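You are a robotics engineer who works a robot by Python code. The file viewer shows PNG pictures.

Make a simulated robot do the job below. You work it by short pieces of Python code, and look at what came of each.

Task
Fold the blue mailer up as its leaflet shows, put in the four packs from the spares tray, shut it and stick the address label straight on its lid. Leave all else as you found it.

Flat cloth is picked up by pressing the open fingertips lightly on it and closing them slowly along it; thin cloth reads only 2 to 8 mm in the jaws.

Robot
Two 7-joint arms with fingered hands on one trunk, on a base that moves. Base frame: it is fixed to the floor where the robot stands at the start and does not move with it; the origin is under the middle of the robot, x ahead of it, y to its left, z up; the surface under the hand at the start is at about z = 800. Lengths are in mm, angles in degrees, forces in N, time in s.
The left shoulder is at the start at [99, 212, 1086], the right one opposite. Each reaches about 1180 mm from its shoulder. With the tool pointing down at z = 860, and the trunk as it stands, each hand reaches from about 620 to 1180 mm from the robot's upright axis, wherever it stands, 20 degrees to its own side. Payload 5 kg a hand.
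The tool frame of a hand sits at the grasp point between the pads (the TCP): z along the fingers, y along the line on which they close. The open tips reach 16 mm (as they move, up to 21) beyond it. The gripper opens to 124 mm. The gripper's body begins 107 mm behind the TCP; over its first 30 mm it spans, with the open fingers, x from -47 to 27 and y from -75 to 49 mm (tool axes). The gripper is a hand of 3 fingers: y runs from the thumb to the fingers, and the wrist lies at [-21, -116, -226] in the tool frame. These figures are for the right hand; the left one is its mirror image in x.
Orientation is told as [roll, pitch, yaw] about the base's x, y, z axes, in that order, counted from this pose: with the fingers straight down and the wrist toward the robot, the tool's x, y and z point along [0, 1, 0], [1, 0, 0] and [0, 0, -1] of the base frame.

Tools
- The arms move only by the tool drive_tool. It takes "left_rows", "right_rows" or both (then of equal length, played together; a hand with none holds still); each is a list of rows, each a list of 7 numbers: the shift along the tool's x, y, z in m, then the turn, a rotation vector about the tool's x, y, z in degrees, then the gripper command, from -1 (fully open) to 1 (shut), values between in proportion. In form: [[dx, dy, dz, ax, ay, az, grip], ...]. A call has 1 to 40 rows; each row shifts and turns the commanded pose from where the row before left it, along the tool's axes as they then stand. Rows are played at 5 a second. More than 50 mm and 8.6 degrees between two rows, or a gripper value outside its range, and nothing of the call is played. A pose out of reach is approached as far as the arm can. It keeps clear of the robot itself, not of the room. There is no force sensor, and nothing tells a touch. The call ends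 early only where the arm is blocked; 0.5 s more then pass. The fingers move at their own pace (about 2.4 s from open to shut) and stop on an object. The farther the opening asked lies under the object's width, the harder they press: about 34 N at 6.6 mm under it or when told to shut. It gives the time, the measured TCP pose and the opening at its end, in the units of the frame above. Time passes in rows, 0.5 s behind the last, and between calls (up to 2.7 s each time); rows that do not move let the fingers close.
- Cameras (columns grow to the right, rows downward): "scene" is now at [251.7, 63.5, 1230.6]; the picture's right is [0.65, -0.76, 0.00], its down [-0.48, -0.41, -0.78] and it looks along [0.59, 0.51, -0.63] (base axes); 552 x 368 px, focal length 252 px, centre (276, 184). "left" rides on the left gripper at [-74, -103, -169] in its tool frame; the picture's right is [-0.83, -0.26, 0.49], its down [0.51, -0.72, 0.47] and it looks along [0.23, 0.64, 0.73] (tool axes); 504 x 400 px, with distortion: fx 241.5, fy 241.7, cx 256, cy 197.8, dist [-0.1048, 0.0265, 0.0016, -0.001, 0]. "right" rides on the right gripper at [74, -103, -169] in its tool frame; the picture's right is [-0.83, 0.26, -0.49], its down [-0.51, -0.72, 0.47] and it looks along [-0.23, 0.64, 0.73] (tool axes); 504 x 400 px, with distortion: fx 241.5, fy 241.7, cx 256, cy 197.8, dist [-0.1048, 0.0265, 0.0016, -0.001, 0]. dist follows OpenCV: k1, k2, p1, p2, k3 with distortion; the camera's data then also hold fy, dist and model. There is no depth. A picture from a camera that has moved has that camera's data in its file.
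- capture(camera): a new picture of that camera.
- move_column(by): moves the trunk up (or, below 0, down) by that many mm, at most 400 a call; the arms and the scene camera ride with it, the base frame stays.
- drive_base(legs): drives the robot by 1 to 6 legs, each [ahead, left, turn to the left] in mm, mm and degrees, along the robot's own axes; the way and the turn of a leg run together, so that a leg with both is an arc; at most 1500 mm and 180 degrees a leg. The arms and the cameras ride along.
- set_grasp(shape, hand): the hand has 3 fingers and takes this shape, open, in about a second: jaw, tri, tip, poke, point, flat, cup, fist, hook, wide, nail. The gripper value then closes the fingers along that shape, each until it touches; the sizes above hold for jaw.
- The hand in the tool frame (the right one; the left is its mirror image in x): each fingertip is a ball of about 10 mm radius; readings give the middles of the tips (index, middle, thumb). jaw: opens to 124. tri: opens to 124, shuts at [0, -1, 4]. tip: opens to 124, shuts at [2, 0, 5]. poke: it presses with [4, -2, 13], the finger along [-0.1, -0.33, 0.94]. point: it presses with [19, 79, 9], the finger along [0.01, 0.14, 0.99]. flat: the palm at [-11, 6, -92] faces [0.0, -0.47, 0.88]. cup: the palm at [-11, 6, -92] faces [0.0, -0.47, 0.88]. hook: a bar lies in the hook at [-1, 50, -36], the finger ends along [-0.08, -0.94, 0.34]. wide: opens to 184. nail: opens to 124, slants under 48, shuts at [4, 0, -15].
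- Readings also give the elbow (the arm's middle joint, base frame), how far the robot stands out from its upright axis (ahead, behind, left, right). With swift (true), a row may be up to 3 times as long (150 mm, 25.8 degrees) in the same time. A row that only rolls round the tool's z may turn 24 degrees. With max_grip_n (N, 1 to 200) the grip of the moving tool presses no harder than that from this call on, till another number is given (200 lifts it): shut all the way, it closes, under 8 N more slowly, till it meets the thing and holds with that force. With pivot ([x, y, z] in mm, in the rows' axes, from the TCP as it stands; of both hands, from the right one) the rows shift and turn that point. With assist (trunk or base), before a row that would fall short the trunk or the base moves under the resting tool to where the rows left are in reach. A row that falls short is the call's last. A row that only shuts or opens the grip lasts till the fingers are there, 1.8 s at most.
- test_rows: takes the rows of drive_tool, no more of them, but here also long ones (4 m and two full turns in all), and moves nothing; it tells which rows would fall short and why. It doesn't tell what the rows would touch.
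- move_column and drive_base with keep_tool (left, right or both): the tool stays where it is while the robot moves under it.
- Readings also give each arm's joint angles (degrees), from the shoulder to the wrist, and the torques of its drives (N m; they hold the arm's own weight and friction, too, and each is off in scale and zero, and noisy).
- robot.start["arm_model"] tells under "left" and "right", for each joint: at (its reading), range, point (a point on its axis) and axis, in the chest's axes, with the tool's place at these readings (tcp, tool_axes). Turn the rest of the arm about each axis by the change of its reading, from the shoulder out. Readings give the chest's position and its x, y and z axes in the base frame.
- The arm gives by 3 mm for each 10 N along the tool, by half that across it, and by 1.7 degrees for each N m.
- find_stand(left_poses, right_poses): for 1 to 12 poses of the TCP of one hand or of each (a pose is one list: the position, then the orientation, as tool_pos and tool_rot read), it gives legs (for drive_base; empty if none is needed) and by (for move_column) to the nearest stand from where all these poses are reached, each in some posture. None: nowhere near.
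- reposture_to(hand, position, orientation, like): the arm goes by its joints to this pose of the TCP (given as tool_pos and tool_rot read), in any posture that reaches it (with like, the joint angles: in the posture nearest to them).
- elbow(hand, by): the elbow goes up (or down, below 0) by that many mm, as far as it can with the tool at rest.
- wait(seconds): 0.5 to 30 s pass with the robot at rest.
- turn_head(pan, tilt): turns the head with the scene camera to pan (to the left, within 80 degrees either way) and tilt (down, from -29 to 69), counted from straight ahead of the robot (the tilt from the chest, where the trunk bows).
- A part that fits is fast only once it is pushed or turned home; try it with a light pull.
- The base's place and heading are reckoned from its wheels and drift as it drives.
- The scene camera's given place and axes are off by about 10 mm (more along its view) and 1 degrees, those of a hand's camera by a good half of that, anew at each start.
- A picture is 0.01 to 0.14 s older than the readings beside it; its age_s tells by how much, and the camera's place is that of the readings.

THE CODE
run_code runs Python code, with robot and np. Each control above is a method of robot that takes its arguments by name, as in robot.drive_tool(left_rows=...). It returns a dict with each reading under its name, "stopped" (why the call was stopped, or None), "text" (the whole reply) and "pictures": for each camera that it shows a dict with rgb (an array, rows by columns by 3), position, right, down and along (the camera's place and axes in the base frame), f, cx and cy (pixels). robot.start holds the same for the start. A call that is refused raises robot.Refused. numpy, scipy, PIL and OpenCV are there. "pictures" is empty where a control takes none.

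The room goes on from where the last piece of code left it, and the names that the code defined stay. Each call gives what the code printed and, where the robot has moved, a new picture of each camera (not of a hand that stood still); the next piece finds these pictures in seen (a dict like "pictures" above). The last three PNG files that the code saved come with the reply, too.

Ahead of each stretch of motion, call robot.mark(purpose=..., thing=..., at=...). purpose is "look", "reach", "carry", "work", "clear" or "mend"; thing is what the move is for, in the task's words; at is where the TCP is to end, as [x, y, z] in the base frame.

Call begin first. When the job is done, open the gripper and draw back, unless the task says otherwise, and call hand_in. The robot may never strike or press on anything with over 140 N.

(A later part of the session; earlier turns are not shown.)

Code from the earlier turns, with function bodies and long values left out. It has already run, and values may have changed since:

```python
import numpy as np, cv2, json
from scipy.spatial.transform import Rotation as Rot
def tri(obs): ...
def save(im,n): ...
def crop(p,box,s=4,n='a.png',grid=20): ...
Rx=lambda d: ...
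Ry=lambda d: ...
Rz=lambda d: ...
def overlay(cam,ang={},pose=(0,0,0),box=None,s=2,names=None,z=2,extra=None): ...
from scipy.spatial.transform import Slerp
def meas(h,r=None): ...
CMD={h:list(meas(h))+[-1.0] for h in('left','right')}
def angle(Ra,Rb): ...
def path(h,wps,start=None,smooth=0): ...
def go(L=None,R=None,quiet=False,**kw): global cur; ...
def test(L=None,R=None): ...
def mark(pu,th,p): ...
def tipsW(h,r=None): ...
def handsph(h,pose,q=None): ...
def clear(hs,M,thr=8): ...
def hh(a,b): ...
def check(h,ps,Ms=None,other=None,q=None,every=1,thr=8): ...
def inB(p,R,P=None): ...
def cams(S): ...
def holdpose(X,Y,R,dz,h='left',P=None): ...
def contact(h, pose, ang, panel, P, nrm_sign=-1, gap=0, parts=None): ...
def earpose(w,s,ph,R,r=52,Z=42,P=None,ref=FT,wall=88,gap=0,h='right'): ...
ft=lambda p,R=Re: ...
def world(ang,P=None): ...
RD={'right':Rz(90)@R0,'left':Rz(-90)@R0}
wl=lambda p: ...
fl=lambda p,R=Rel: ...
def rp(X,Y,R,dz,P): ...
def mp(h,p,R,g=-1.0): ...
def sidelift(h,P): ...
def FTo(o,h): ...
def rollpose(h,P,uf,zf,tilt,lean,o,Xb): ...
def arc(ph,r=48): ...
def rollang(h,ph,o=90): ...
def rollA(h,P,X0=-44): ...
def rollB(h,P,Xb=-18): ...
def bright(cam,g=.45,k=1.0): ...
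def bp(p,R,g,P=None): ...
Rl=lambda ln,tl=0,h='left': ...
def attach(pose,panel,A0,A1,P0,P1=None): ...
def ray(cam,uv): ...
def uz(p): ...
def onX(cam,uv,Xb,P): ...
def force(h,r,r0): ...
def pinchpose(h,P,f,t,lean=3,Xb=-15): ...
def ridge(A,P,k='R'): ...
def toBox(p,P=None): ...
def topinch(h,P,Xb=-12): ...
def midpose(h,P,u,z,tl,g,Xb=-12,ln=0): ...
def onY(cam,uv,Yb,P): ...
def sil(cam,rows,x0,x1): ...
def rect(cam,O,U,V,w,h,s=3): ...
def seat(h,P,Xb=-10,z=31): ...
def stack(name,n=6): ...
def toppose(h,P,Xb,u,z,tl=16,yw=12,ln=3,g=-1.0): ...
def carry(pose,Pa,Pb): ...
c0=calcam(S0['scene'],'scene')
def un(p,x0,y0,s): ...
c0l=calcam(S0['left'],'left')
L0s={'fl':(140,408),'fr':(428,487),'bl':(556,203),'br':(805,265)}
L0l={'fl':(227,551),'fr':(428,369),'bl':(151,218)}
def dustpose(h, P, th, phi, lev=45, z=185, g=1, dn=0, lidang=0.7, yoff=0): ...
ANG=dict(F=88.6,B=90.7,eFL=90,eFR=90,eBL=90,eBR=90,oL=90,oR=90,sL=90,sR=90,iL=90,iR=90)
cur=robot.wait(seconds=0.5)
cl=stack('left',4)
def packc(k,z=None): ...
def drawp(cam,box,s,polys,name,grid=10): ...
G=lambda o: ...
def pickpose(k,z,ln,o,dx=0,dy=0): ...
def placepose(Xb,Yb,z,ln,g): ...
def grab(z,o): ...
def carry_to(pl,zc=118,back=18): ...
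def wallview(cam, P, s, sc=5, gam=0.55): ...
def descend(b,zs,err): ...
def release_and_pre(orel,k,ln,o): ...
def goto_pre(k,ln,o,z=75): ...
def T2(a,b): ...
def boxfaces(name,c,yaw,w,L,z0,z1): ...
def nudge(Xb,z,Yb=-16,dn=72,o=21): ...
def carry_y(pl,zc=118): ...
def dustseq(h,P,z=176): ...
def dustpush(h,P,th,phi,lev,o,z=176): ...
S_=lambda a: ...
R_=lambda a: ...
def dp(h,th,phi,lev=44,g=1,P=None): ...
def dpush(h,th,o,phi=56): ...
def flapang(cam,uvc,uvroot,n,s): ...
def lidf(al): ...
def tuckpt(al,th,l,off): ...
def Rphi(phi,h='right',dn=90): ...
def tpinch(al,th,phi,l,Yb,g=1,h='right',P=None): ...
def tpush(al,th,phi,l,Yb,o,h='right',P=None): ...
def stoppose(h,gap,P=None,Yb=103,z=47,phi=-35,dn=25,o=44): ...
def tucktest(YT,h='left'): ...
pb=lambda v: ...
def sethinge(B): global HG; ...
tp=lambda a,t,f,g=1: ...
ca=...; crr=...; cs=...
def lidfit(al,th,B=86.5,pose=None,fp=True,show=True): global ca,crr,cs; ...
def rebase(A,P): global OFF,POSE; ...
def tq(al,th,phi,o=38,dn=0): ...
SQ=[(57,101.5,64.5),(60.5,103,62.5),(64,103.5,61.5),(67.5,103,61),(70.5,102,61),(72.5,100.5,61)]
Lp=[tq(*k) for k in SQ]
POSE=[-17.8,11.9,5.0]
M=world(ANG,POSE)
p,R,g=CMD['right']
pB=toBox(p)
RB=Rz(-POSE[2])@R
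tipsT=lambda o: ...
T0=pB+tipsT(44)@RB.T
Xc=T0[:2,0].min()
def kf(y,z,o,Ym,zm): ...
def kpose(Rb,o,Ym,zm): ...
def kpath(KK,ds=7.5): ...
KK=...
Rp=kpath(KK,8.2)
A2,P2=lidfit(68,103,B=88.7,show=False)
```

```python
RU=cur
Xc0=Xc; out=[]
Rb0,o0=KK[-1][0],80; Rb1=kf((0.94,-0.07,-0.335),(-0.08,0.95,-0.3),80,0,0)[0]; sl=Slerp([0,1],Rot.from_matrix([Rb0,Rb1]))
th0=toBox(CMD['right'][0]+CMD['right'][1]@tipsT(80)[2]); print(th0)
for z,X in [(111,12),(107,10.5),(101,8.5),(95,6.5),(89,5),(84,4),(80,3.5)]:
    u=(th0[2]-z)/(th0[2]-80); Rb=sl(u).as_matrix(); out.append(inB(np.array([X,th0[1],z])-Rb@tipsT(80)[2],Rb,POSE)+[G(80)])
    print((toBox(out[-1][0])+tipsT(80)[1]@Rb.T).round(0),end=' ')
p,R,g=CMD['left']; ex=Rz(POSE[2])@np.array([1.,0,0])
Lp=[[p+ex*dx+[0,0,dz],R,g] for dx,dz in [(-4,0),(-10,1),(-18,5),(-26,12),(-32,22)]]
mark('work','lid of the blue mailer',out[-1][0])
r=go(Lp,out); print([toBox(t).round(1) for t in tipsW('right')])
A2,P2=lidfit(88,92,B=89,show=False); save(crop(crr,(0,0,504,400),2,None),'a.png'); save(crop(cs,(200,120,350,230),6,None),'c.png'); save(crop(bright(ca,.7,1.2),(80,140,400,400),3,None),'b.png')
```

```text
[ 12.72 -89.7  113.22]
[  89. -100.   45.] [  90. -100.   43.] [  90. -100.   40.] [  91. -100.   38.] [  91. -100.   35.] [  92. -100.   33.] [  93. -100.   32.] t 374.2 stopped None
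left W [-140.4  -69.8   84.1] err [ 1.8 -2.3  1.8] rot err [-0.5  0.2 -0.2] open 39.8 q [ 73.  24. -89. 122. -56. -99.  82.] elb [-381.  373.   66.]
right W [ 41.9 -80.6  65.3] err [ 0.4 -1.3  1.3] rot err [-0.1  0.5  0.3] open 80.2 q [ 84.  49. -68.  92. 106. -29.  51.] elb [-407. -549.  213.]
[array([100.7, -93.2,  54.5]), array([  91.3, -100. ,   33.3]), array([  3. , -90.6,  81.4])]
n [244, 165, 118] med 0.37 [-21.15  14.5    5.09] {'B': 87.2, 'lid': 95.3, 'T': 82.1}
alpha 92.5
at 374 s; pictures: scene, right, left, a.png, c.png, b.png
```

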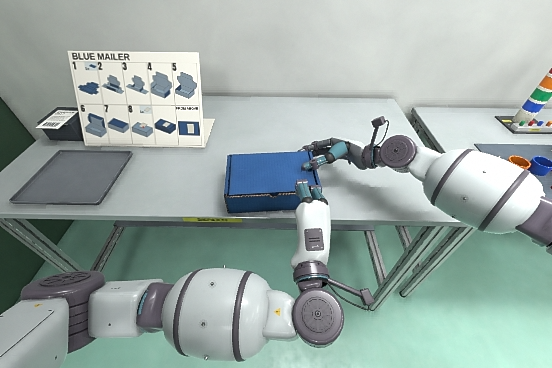

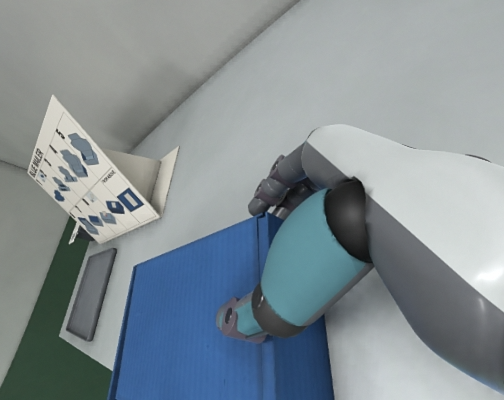

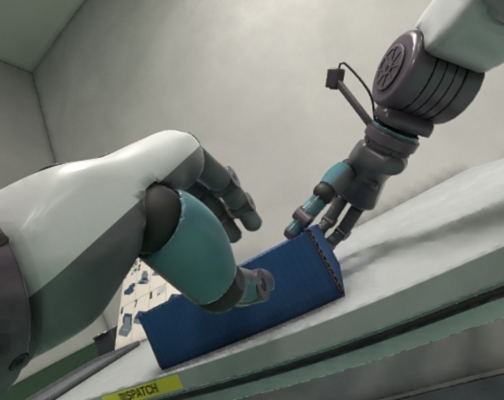

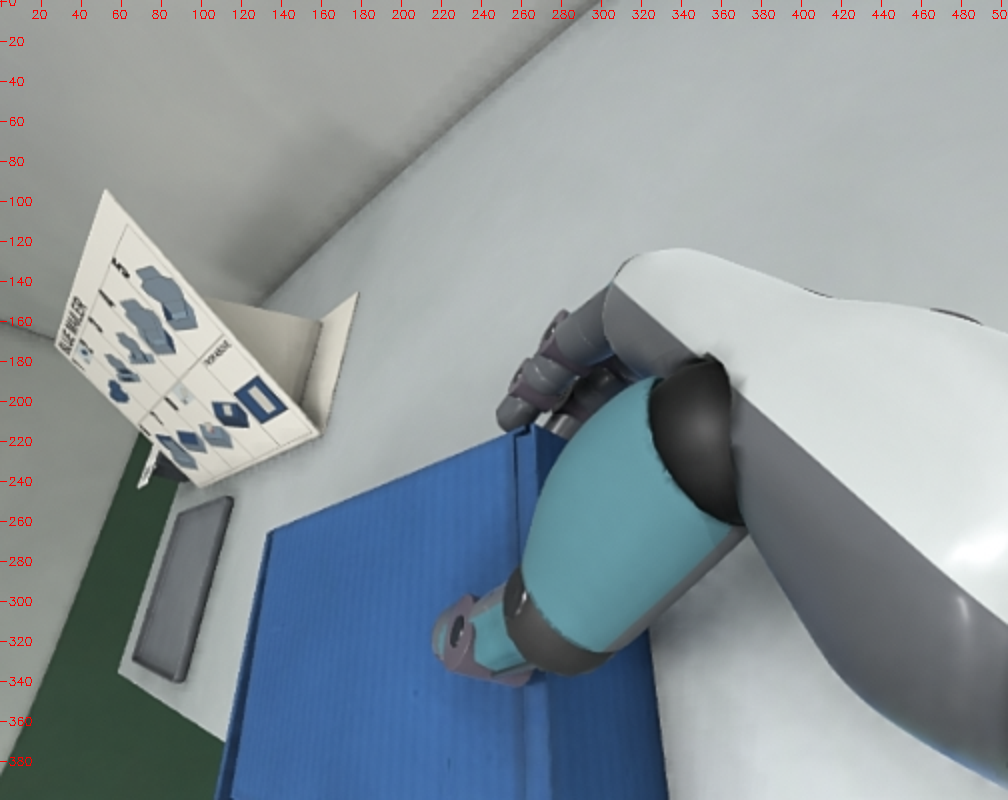

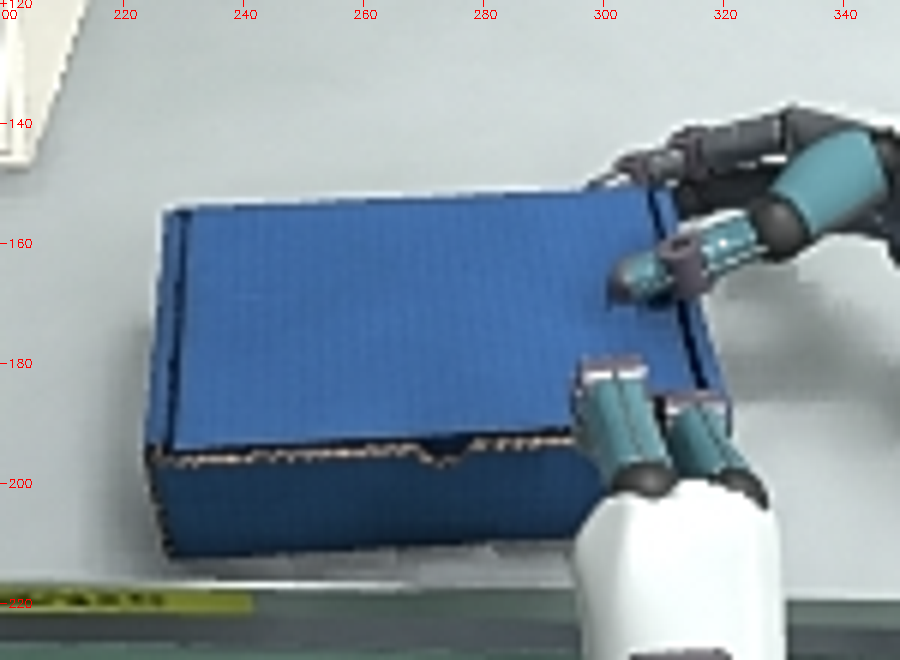

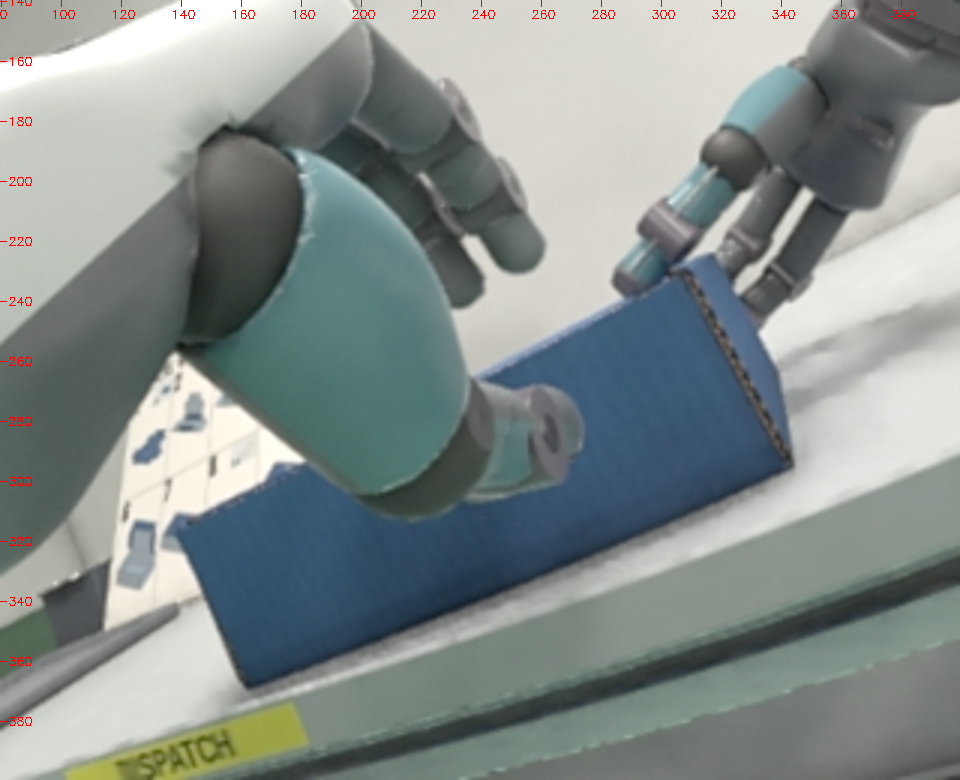

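```python
POSE=[-19.5,14.3,5.1]; ANG.update(B=88,lid=94,T=84); M=world(ANG,POSE)
M['disp']=np.array([[203,703,78],[300,703,78],[300,802,78],[203,802,78.]]); M['dispfront']=np.array([[203,703,78],[203,802,78],[215,802,0],[215,703,0.]])
M['label']=np.array([[166,717,80],[280,717,80],[280,789,80],[166,789,80.]])
RL=Rz(-1)@Rphi(60,'left')
grip=[np.array([179,749.5,80])-RL@np.array([0,0,4.5]),RL,G(30)]
preL=[grip[0]+[-75,-8,42],RL,G(40)]
p,R,g=CMD['left']
Lp=path('left',[(p+[-6,50,32],None,None,40),((-135,230,135),None,None,48),(preL[0]+[-30,-60,12],RL,None,48),(preL[0],RL,preL[2],36)],smooth=2)
print(len(Lp),[(i,w) for i,w in enumerate([clear(handsph('left',b),M,14) for b in Lp]) if w])
check('left',Lp+[grip],M,every=4); test(Lp+path('left',[tuple(grip)],start=Lp[-1]))
```

```text
21 []
0 [  89.   26. -105.  126.  -46. -111.   92.]  4 
4 [ 86.  48. -99. 136. -48. -98.  95.]  8 
8 [ 50.  68. -55. 136. -50. -68. 100.]  8 
12 [ 20.  66. -10. 120. -50. -36. 109.]  24 
16 [ 27.  66.  -5.  96. -81. -14. 146.]  26 
18 [  56.   76.  -43.   81. -100.  -25.  172.] IK!7 0 
19 [  82.   77.  -75.   74. -102.  -31.  172.] IK!14 0 
20 [ 100.   74.  -98.   66. -102.  -36.  172.] IK!21 0 
21 [ 106.   60. -115.   44.  -98.  -43.  172.] IK!29 0 
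24 rows: every row is in reach
left fingertips at the last pose, as now bent (base frame): [[569.0, 879.0, 901.0], [561.0, 901.0, 901.0], [537.0, 877.0, 851.0]]
at 374 s; pictures: scene
```

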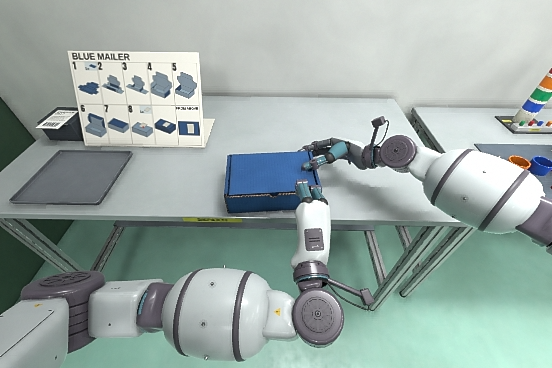

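```python
mark('reach','address label',preL[0])
r=go(Lp)
ca=stack('left',4); cs=stack('scene',4)
lab=M['label']
drawp(ca,(100,100,400,330),3,[lab],'a.png',20); drawp(cs,(0,85,130,175),8,[lab],'b.png')
print(tipsW('left'))
```

```text
t 381.0 stopped None
left W [ 99.3 740.8 120. ] err [-0.8 -0.7 -4.2] rot err [-0.6 -0.2 -0.1] open 40.2 q [ 49.  50.   5.  65. -39.  23.  86.] elb [-550.  580.  120.]
right W [ 42.2 -80.6  65.4] err [ 0.7 -1.3  1.4] rot err [-0.   0.6  0.3] open 80.1 q [ 84.  49. -68.  92. 106. -29.  51.] elb [-408. -547.  210.]
[[118.13 732.21 143.35]
 [118.26 756.41 142.47]
 [ 85.7  741.07  91.74]]
at 381 s; pictures: scene, left, a.png, b.png
```

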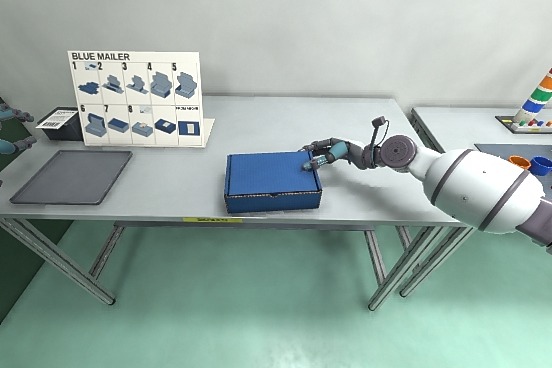

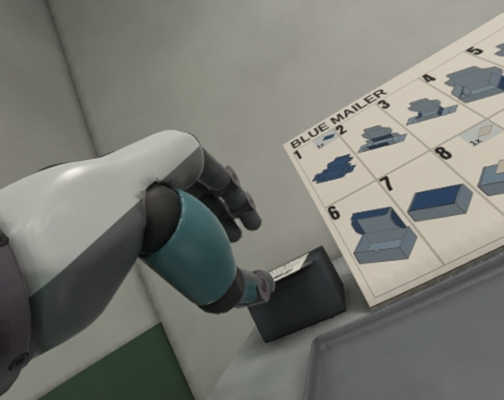

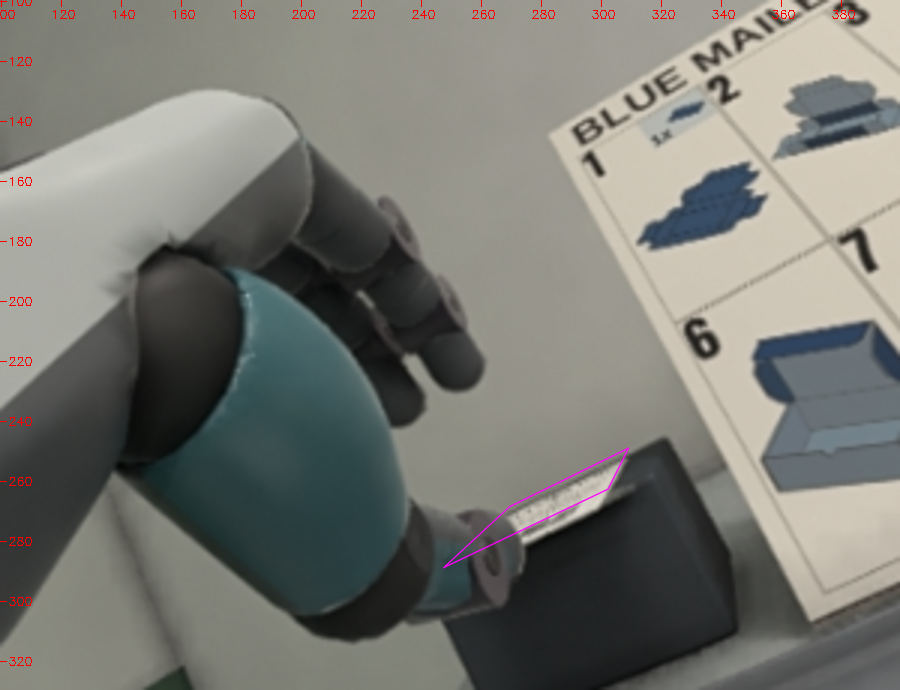

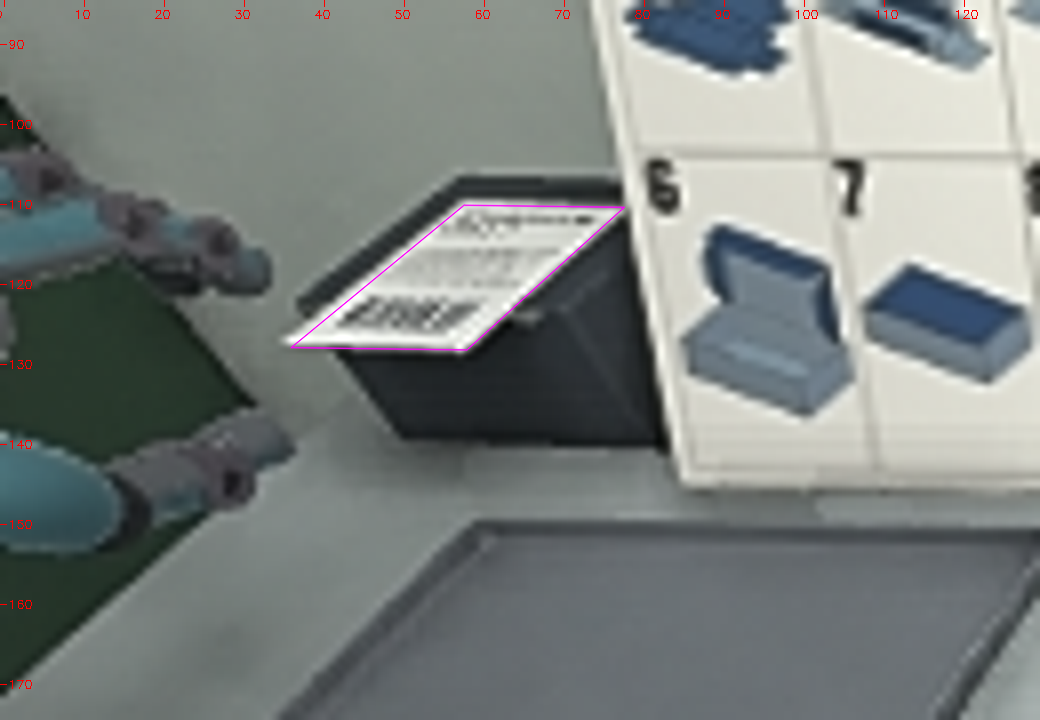

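```python
crop(bright(ca,.6,1.3),(240,235,355,345),8,'a.png',grid=10)
save(rect(bright(cs,.9,1.0),np.array([300,810,78.]),np.array([0,-1,0.]),np.array([-1,0,0.]),110,150,5),'b.png')
```

```text
at 381 s; pictures: a.png, b.png
```

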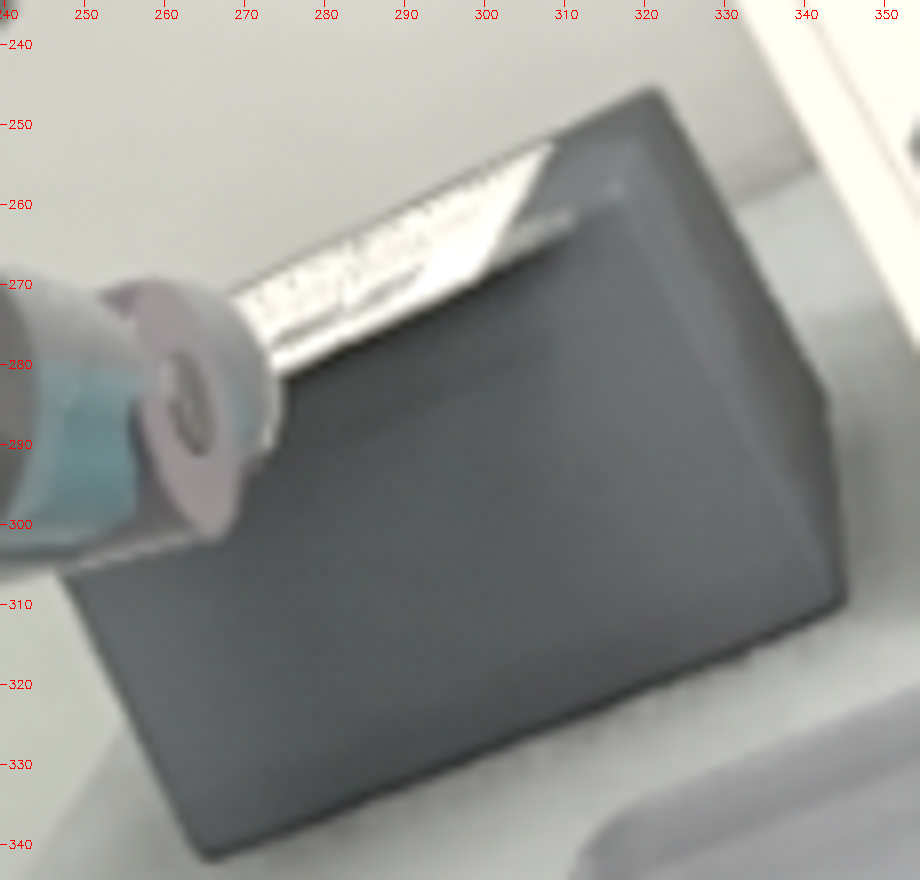

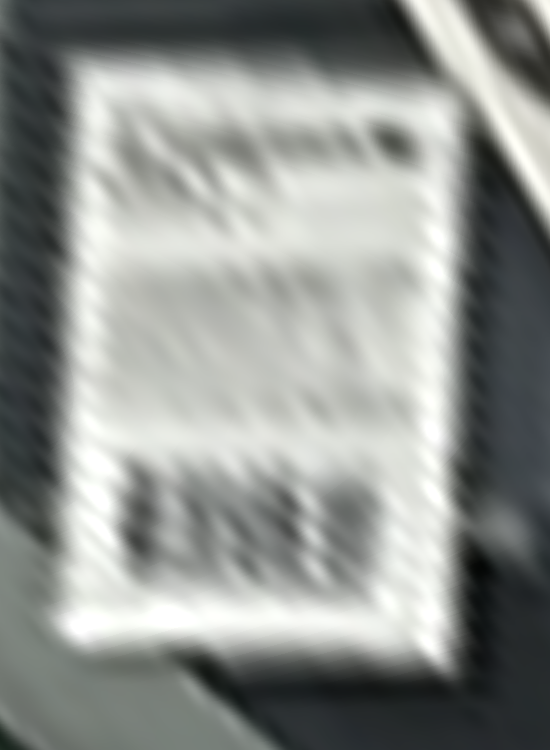

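```python
Sx=lambda a:(cs,un(a,0,85,8)); Lx=lambda a:(ca,un(a,240,235,8))
Ox=lambda a:(cl,un(a,80,320,8))
for nme,ob in {'lab fr':[Sx((467,353)),Lx((478,280)),Ox((452,236))],'lab br':[Sx((628,208)),Lx((558,143)),Ox((199,224))],
   'bar end':[Sx((535,317)),Lx((577,220)),Ox((405,157))],'disp top fr':[Sx((556,315)),Lx((615,188))],'disp bot fl':[Sx((401,440)),Lx((205,865))],'disp bot fr':[Lx((848,605)),Ox((741,104))],
   'lab fl':[Sx((279,343)),(c0l,un(L0l['fl'],120,250,7)),(c0,un(L0s['fl'],125,90,16))]}.items():
    X,e=tri(ob); print(nme,X.round(1),np.round(e,1).tolist())
print('fr from hand cams only',tri([Lx((478,280)),Ox((452,236))]),tri([Lx((558,143)),Ox((199,224))]))
```

```text
lab fr [173.8 725.9  72.8] [[0.0, 0.1], [-0.5, 0.7], [-0.4, -0.6]]
lab br [287.5 721.9  73.7] [[0.3, 0.4], [-0.9, 0.6], [-0.8, -0.8]]
bar end [200.6 713.2  71.5] [[0.4, 0.5], [-1.0, 0.1], [-0.9, -0.4]]
disp top fr [201.9 705.   73.2] [[0.2, 0.1], [-0.4, -0.3]]
disp bot fl [208.1 818.9   2. ] [[0.4, 0.3], [-0.9, -0.7]]
disp bot fr [201.5 703.8   1.6] [[-0.4, 0.8], [-0.4, -0.6]]
lab fl [165.8 790.7  81.3] [[0.6, 0.2], [-0.3, 0.4], [-0.2, -0.3]]
fr from hand cams only (array([173.73, 725.86,  72.73]), [array([-0.5,  0.8]), array([-0.4, -0.7])]) (array([287.2 , 721.61,  73.17]), [array([-0.6,  0.9]), array([-0.4, -1. ])])
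at 381 s; pictures: none, as the robot has not moved
```

```python
lab=np.array([[173.8,725.9,73.2],[287.5,721.9,73.2],[290,794,73.2],[176.3,798,73.2]])
RL=Rz(-2)@Rphi(60,'left')
gp=np.array([189,759.5,73.3])-RL@np.array([0,0,4.5])
err=meas('left')[0]-CMD['left'][0]; gc=gp-err*0.8
Lp=path('left',[(gc+[-42,0,6],RL,G(32),30),(gc+[-14,0,0],None,G(28),16),(gc,None,G(26),8)],smooth=1)
mark('reach','address label',gp)
r=go(Lp,max_grip_n=14); print(tipsW('left'), gp)
ca=stack('left',4); cs=stack('scene',4)
drawp(bright(ca,.7,1.2),(200,180,360,340),6,[lab],'a.png',20); drawp(cs,(0,85,130,175),8,[lab],'b.png')
```

```text
t 382.9 stopped None
left W [186.9 756.2  74.6] err [ 1.2 -4.  -4.3] rot err [-0.4  0.1  0.2] open 27.6 q [ 72.  42.  -0.  33. -41.  38.  72.] elb [-418.  531.  161.]
right W [ 41.8 -80.3  65.2] err [ 0.3 -0.9  1.2] rot err [0.2 0.6 0.2] open 77.7 q [ 84.  49. -68.  92. 106. -29.  51.] elb [-408. -547.  210.]
[[201.88 747.79  90.92]
 [202.4  772.39  91.12]
 [177.31 756.29  52.43]] [185.11 759.64  75.55]
at 383 s; pictures: scene, left, a.png, b.png
```

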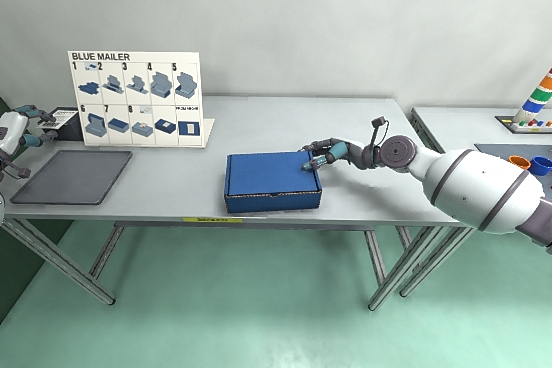

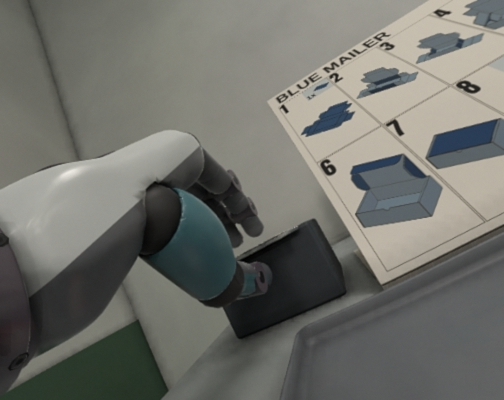

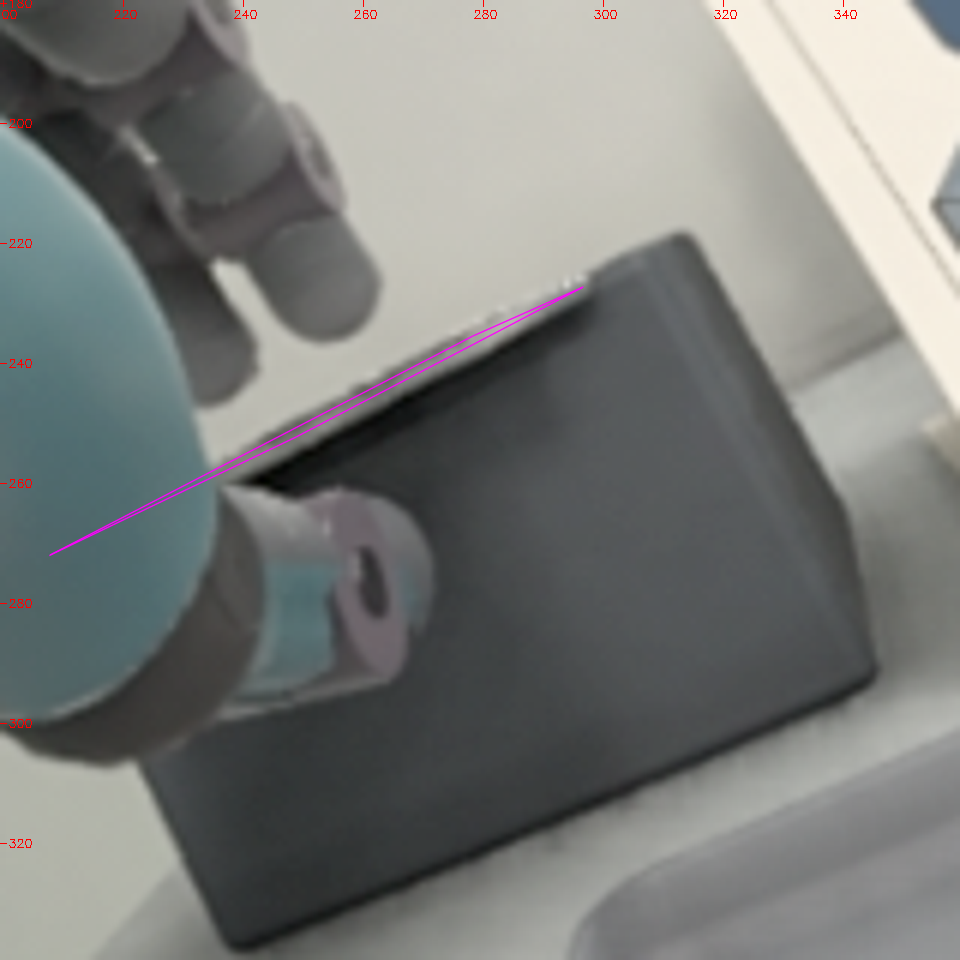

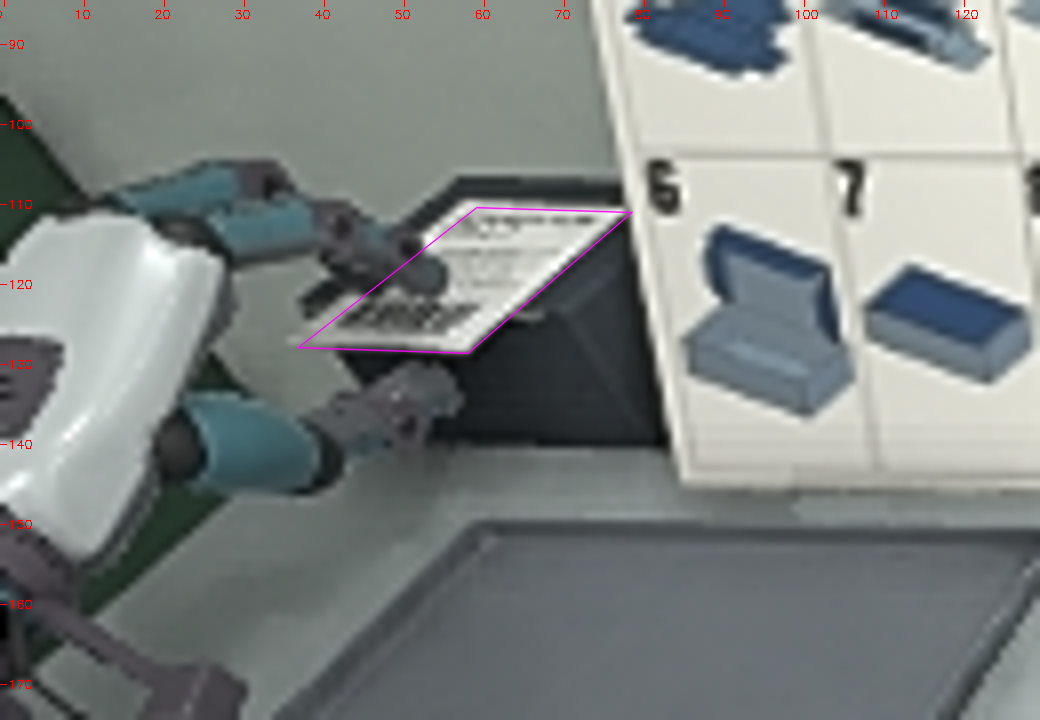

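```python
p,R,g=CMD['left']; p1=p+[-0.5,5,1.5]
mark('reach','address label',gp+[0,2,0])
r=go([[p1,R,G(16)],[p1,R,G(8)],[p1,R,1]]); print(tipsW('left')); RU=cur
ca=stack('left',3); crop(bright(ca,.7,1.2),(200,180,360,340),4,'c.png')
if cur['left_opening']<7:
    mark('carry','address label',p1+[-24,0,30])
    r=go([[p1+d_,R,1] for d_ in ([-2,0,3],[-6,0,8],[-12,0,15],[-18,0,23],[-24,0,30])]); print(tipsW('left'),force('left',cur,RU))
    ca=stack('left',4); cs=stack('scene',4)
    drawp(bright(ca,.7,1.2),(200,180,360,340),6,[lab],'a.png',20); drawp(cs,(0,85,130,175),8,[lab],'b.png')
```

```text
t 384.9 stopped None
left W [186.  764.1  78. ] err [ 0.8 -1.2 -2.5] rot err [-0.4 -0.2 -0. ] open 6.9 q [ 73.  42.  -0.  32. -41.  38.  72.] elb [-416.  533.  165.]
right W [ 41.6 -80.7  65.6] err [ 0.2 -1.3  1.6] rot err [0.2 0.5 0.2] open 79.4 q [ 84.  49. -68.  92. 106. -29.  51.] elb [-408. -547.  210.]
[[193.44 756.14  84.02]
 [195.09 779.1   85.35]
 [182.78 763.42  68.56]]
t 386.3 stopped None
left W [161.4 762.6 106.3] err [ 0.2 -2.6 -4.2] rot err [-0.4  0.1  0.1] open 5.4 q [ 65.  46.  -1.  45. -40.  32.  80.] elb [-465.  558.  148.]
right W [ 41.6 -80.3  65.5] err [ 0.1 -0.9  1.5] rot err [0.2 0.5 0.2] open 77.8 q [ 84.  49. -68.  92. 106. -29.  51.] elb [-408. -547.  210.]
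[[167.48 753.43 111.57]
 [170.48 778.15 112.56]
 [159.08 762.11  97.13]] [13.4   1.87 -3.38]
at 386 s; pictures: scene, left, c.png, a.png, b.png
```

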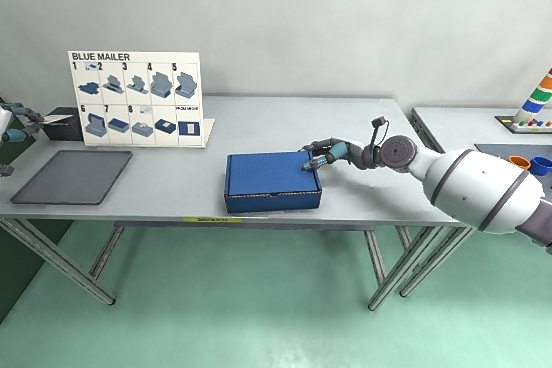

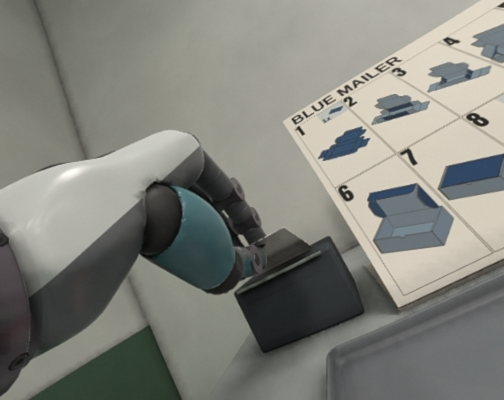

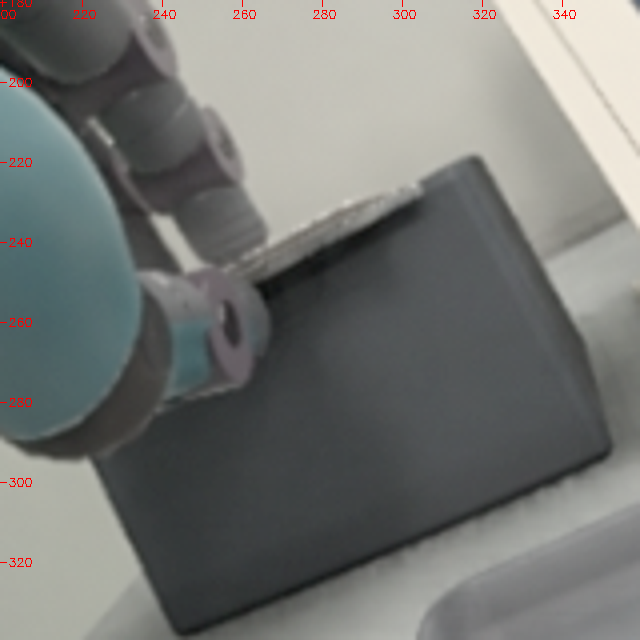

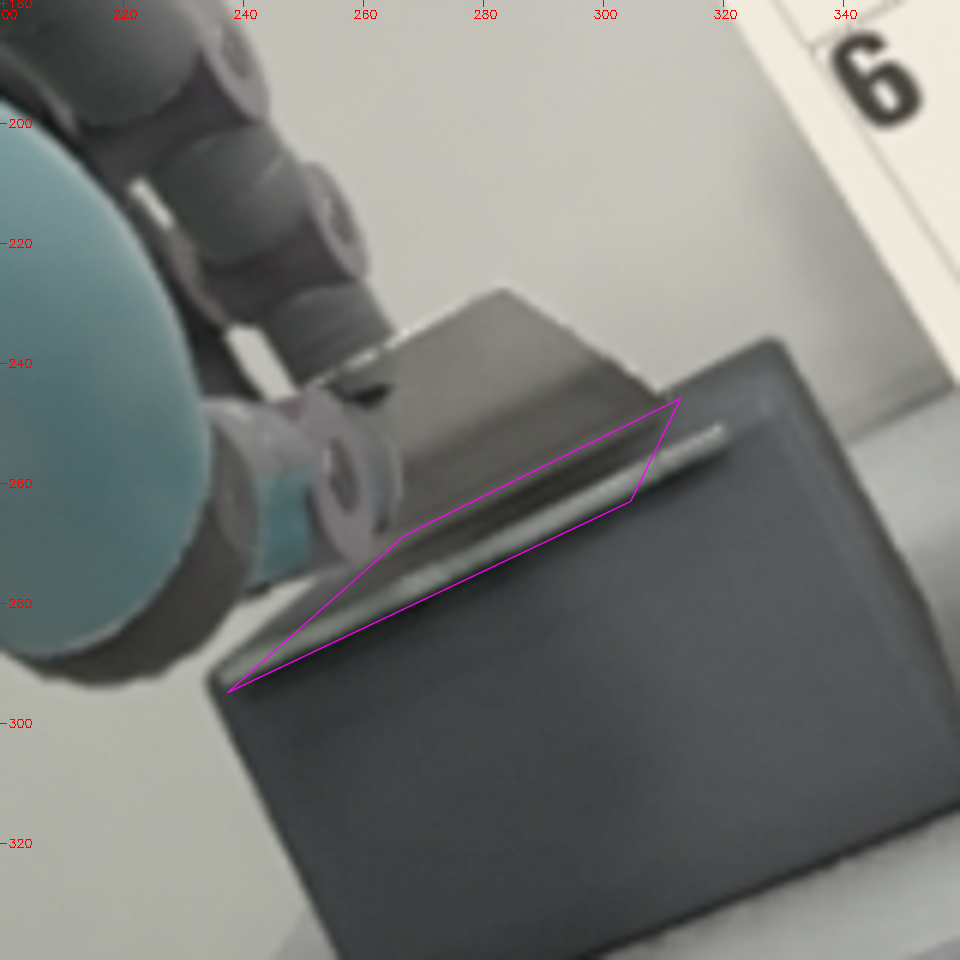

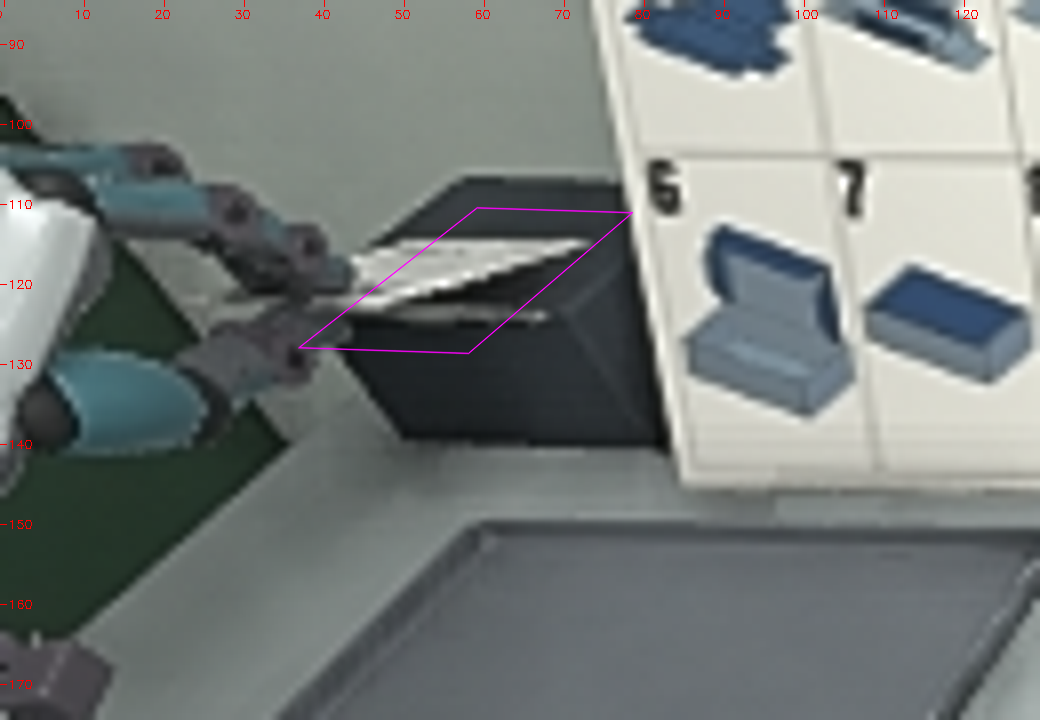

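```python
print(RD['right'].round(2))
def presspose(Xb,Yb,z,o=24,ln=5,P=None):
    # z: height of the underside of index and thumb tips
    R=Rz(-9)@Rx(-2)@Ry(-ln)@RD['right']; T=tipsT(o)@R.T; c=(T[0]+T[2])/2
    return inB(np.array([Xb,Yb,z+10.2])-c,R,P or POSE)+[G(o)]
b=presspose(47,-19,77); print([toBox(b[0]+b[1]@t).round(1) for t in tipsT(24)])
def labpose(Xp,Yp,zp,yaw=0,phi=60,P=None):
    R=Rz(yaw)@Rphi(phi,'left'); return inB(np.array([Xp,Yp,zp])-R@np.array([0,0,4.5]),R,P or POSE)+[1]
hovL=labpose(-31,-19,146)
p,R,g=CMD['left']
Lp=path('left',[(p+[-22,0,34],None,None,20),(p+[-95,-35,62],None,None,36),((-70,300,175),Slerp([0,1],Rot.from_matrix([R,hovL[1]]))(.6).as_matrix(),None,46),(hovL[0]+[-14,70,12],hovL[1],None,42),(hovL[0],None,None,25)],smooth=2)
hovR=presspose(50,-70,135)
p,R,g=CMD['right']; Rs=Slerp([0,1],Rot.from_matrix([R,hovR[1]]))
Rp=path('right',[(p+[3,0,14],None,None,7),(p+[4,-8,62],Rs(.15).as_matrix(),None,25,8),(hovR[0]+[0,-6,4],Rs(.7).as_matrix(),G(40),25,8),(hovR[0],hovR[1],hovR[2],25,8)],smooth=1)
print(len(Lp),len(Rp))
print([(i,w) for i,w in enumerate([clear(handsph('right',b),M,8) for b in Rp]) if w])
print([(i,w) for i,w in enumerate([clear(handsph('left',b),{k:v for k,v in M.items() if k!='label'},14) for b in Lp]) if w])
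print(hh(handsph('left',hovL),handsph('right',hovR)),hh(handsph('left',labpose(-42,-19,102)),handsph('right',b)),clear(handsph('left',labpose(-42,-19,102)),M,10))
test(Lp+path('left',[tuple(labpose(-42,-19,102))],start=Lp[-1]),Rp+[Rp[-1]]*(len(Lp)-len(Rp))+path('right',[tuple(b)],start=Rp[-1]))
```

```text
[[-1.  0.  0.]
 [ 0.  1.  0.]
 [ 0.  0. -1.]]
[array([46.4,  3.8, 85. ]), array([70. ,  0.1, 87.1]), array([ 47.6, -41.8,  89.4])]
25 20
[(0, 'B/mid:3 lid/thb:0 dR/thb:5 oR/thb:5 sR/thb:5 iR/thb:5'), (1, 'B/mid:4 lid/thb:5'), (2, 'B/mid:5'), (3, 'B/mid:6')]
[]
hands idx/idx:53 hands idx/thb:60 F/thb:2 lid/thb:8 T/thb:8
27 rows: every row is in reach
left fingertips at the last pose, as now bent (base frame): [[579.0, 80.0, 910.0], [570.0, 104.0, 911.0], [567.0, 84.0, 896.0]]
right fingertips at the last pose, as now bent (base frame): [[636.0, 172.0, 884.0], [659.0, 178.0, 886.0], [671.0, 77.0, 890.0]]
at 386 s; pictures: scene
```

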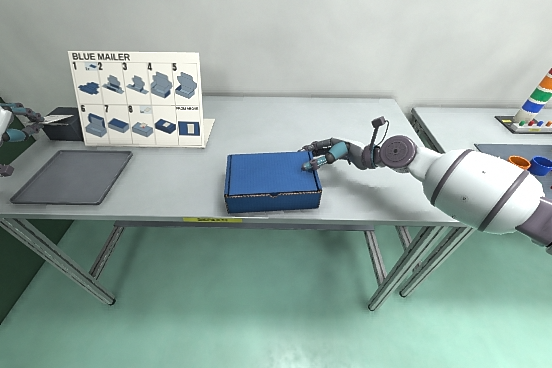

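```python
def presspose(Xb,Yb,z,o=24,ln=5,P=None):
    R=Rz(-9)@Rx(3)@Ry(-ln)@RD['right']; T=tipsT(o)@R.T; c=(T[0]+T[2])/2
    return inB(np.array([Xb,Yb,z+10.2])-c,R,P or POSE)+[G(o)]
b=presspose(47,-19,77); print([toBox(b[0]+b[1]@t).round(1) for t in tipsT(24)])
hovR=presspose(52,-70,138)
p,R,g=CMD['right']; Rs=Slerp([0,1],Rot.from_matrix([R,hovR[1]]))
Rp=path('right',[(p+[3,0,14],None,None,7),(p+[4,-8,62],Rs(.15).as_matrix(),None,25,8),(hovR[0]+[0,-6,4],Rs(.7).as_matrix(),G(40),25,8),(hovR[0],hovR[1],hovR[2],25,8)],smooth=1)
mark('carry','address label onto the lid of the blue mailer',hovL[0])
r=go(Lp,Rp); print([toBox(t).round(1) for t in tipsW('left')])
cs=stack('scene',5); ca=stack('left',3); crr=stack('right',4)
crop(crr,(0,100,360,400),3,'a.png'); crop(cs,(200,110,350,230),6,'b.png'); crop(bright(ca,.7,1.2),(140,160,400,380),4,'c.png');
```

```text
[array([46.4,  3.9, 87. ]), array([70. ,  0.1, 89.1]), array([ 47.6, -41.9,  87.4])]
t 391.9 stopped None
left W [-52.7 -10.4 150.3] err [-0.2 -2.7  2. ] rot err [-0.5 -0.  -0.2] open 4.5 q [ 47.  15. -46. 123. -55. -64.  59.] elb [-529.  317.  -40.]
right W [ 43.8 -51.4 151.2] err [ 1.4 -0.1 -1.3] rot err [0.  0.1 0. ] open 24.6 q [102.  35. -65.  85.  98. -69. -44.] elb [-293. -460.  289.]
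[array([-28.2, -29.6, 155.1]), array([-28.4,  -6.5, 154.6]), array([-37.8, -21.6, 142.5])]
at 392 s; pictures: scene, right, left, a.png, b.png, c.png
```

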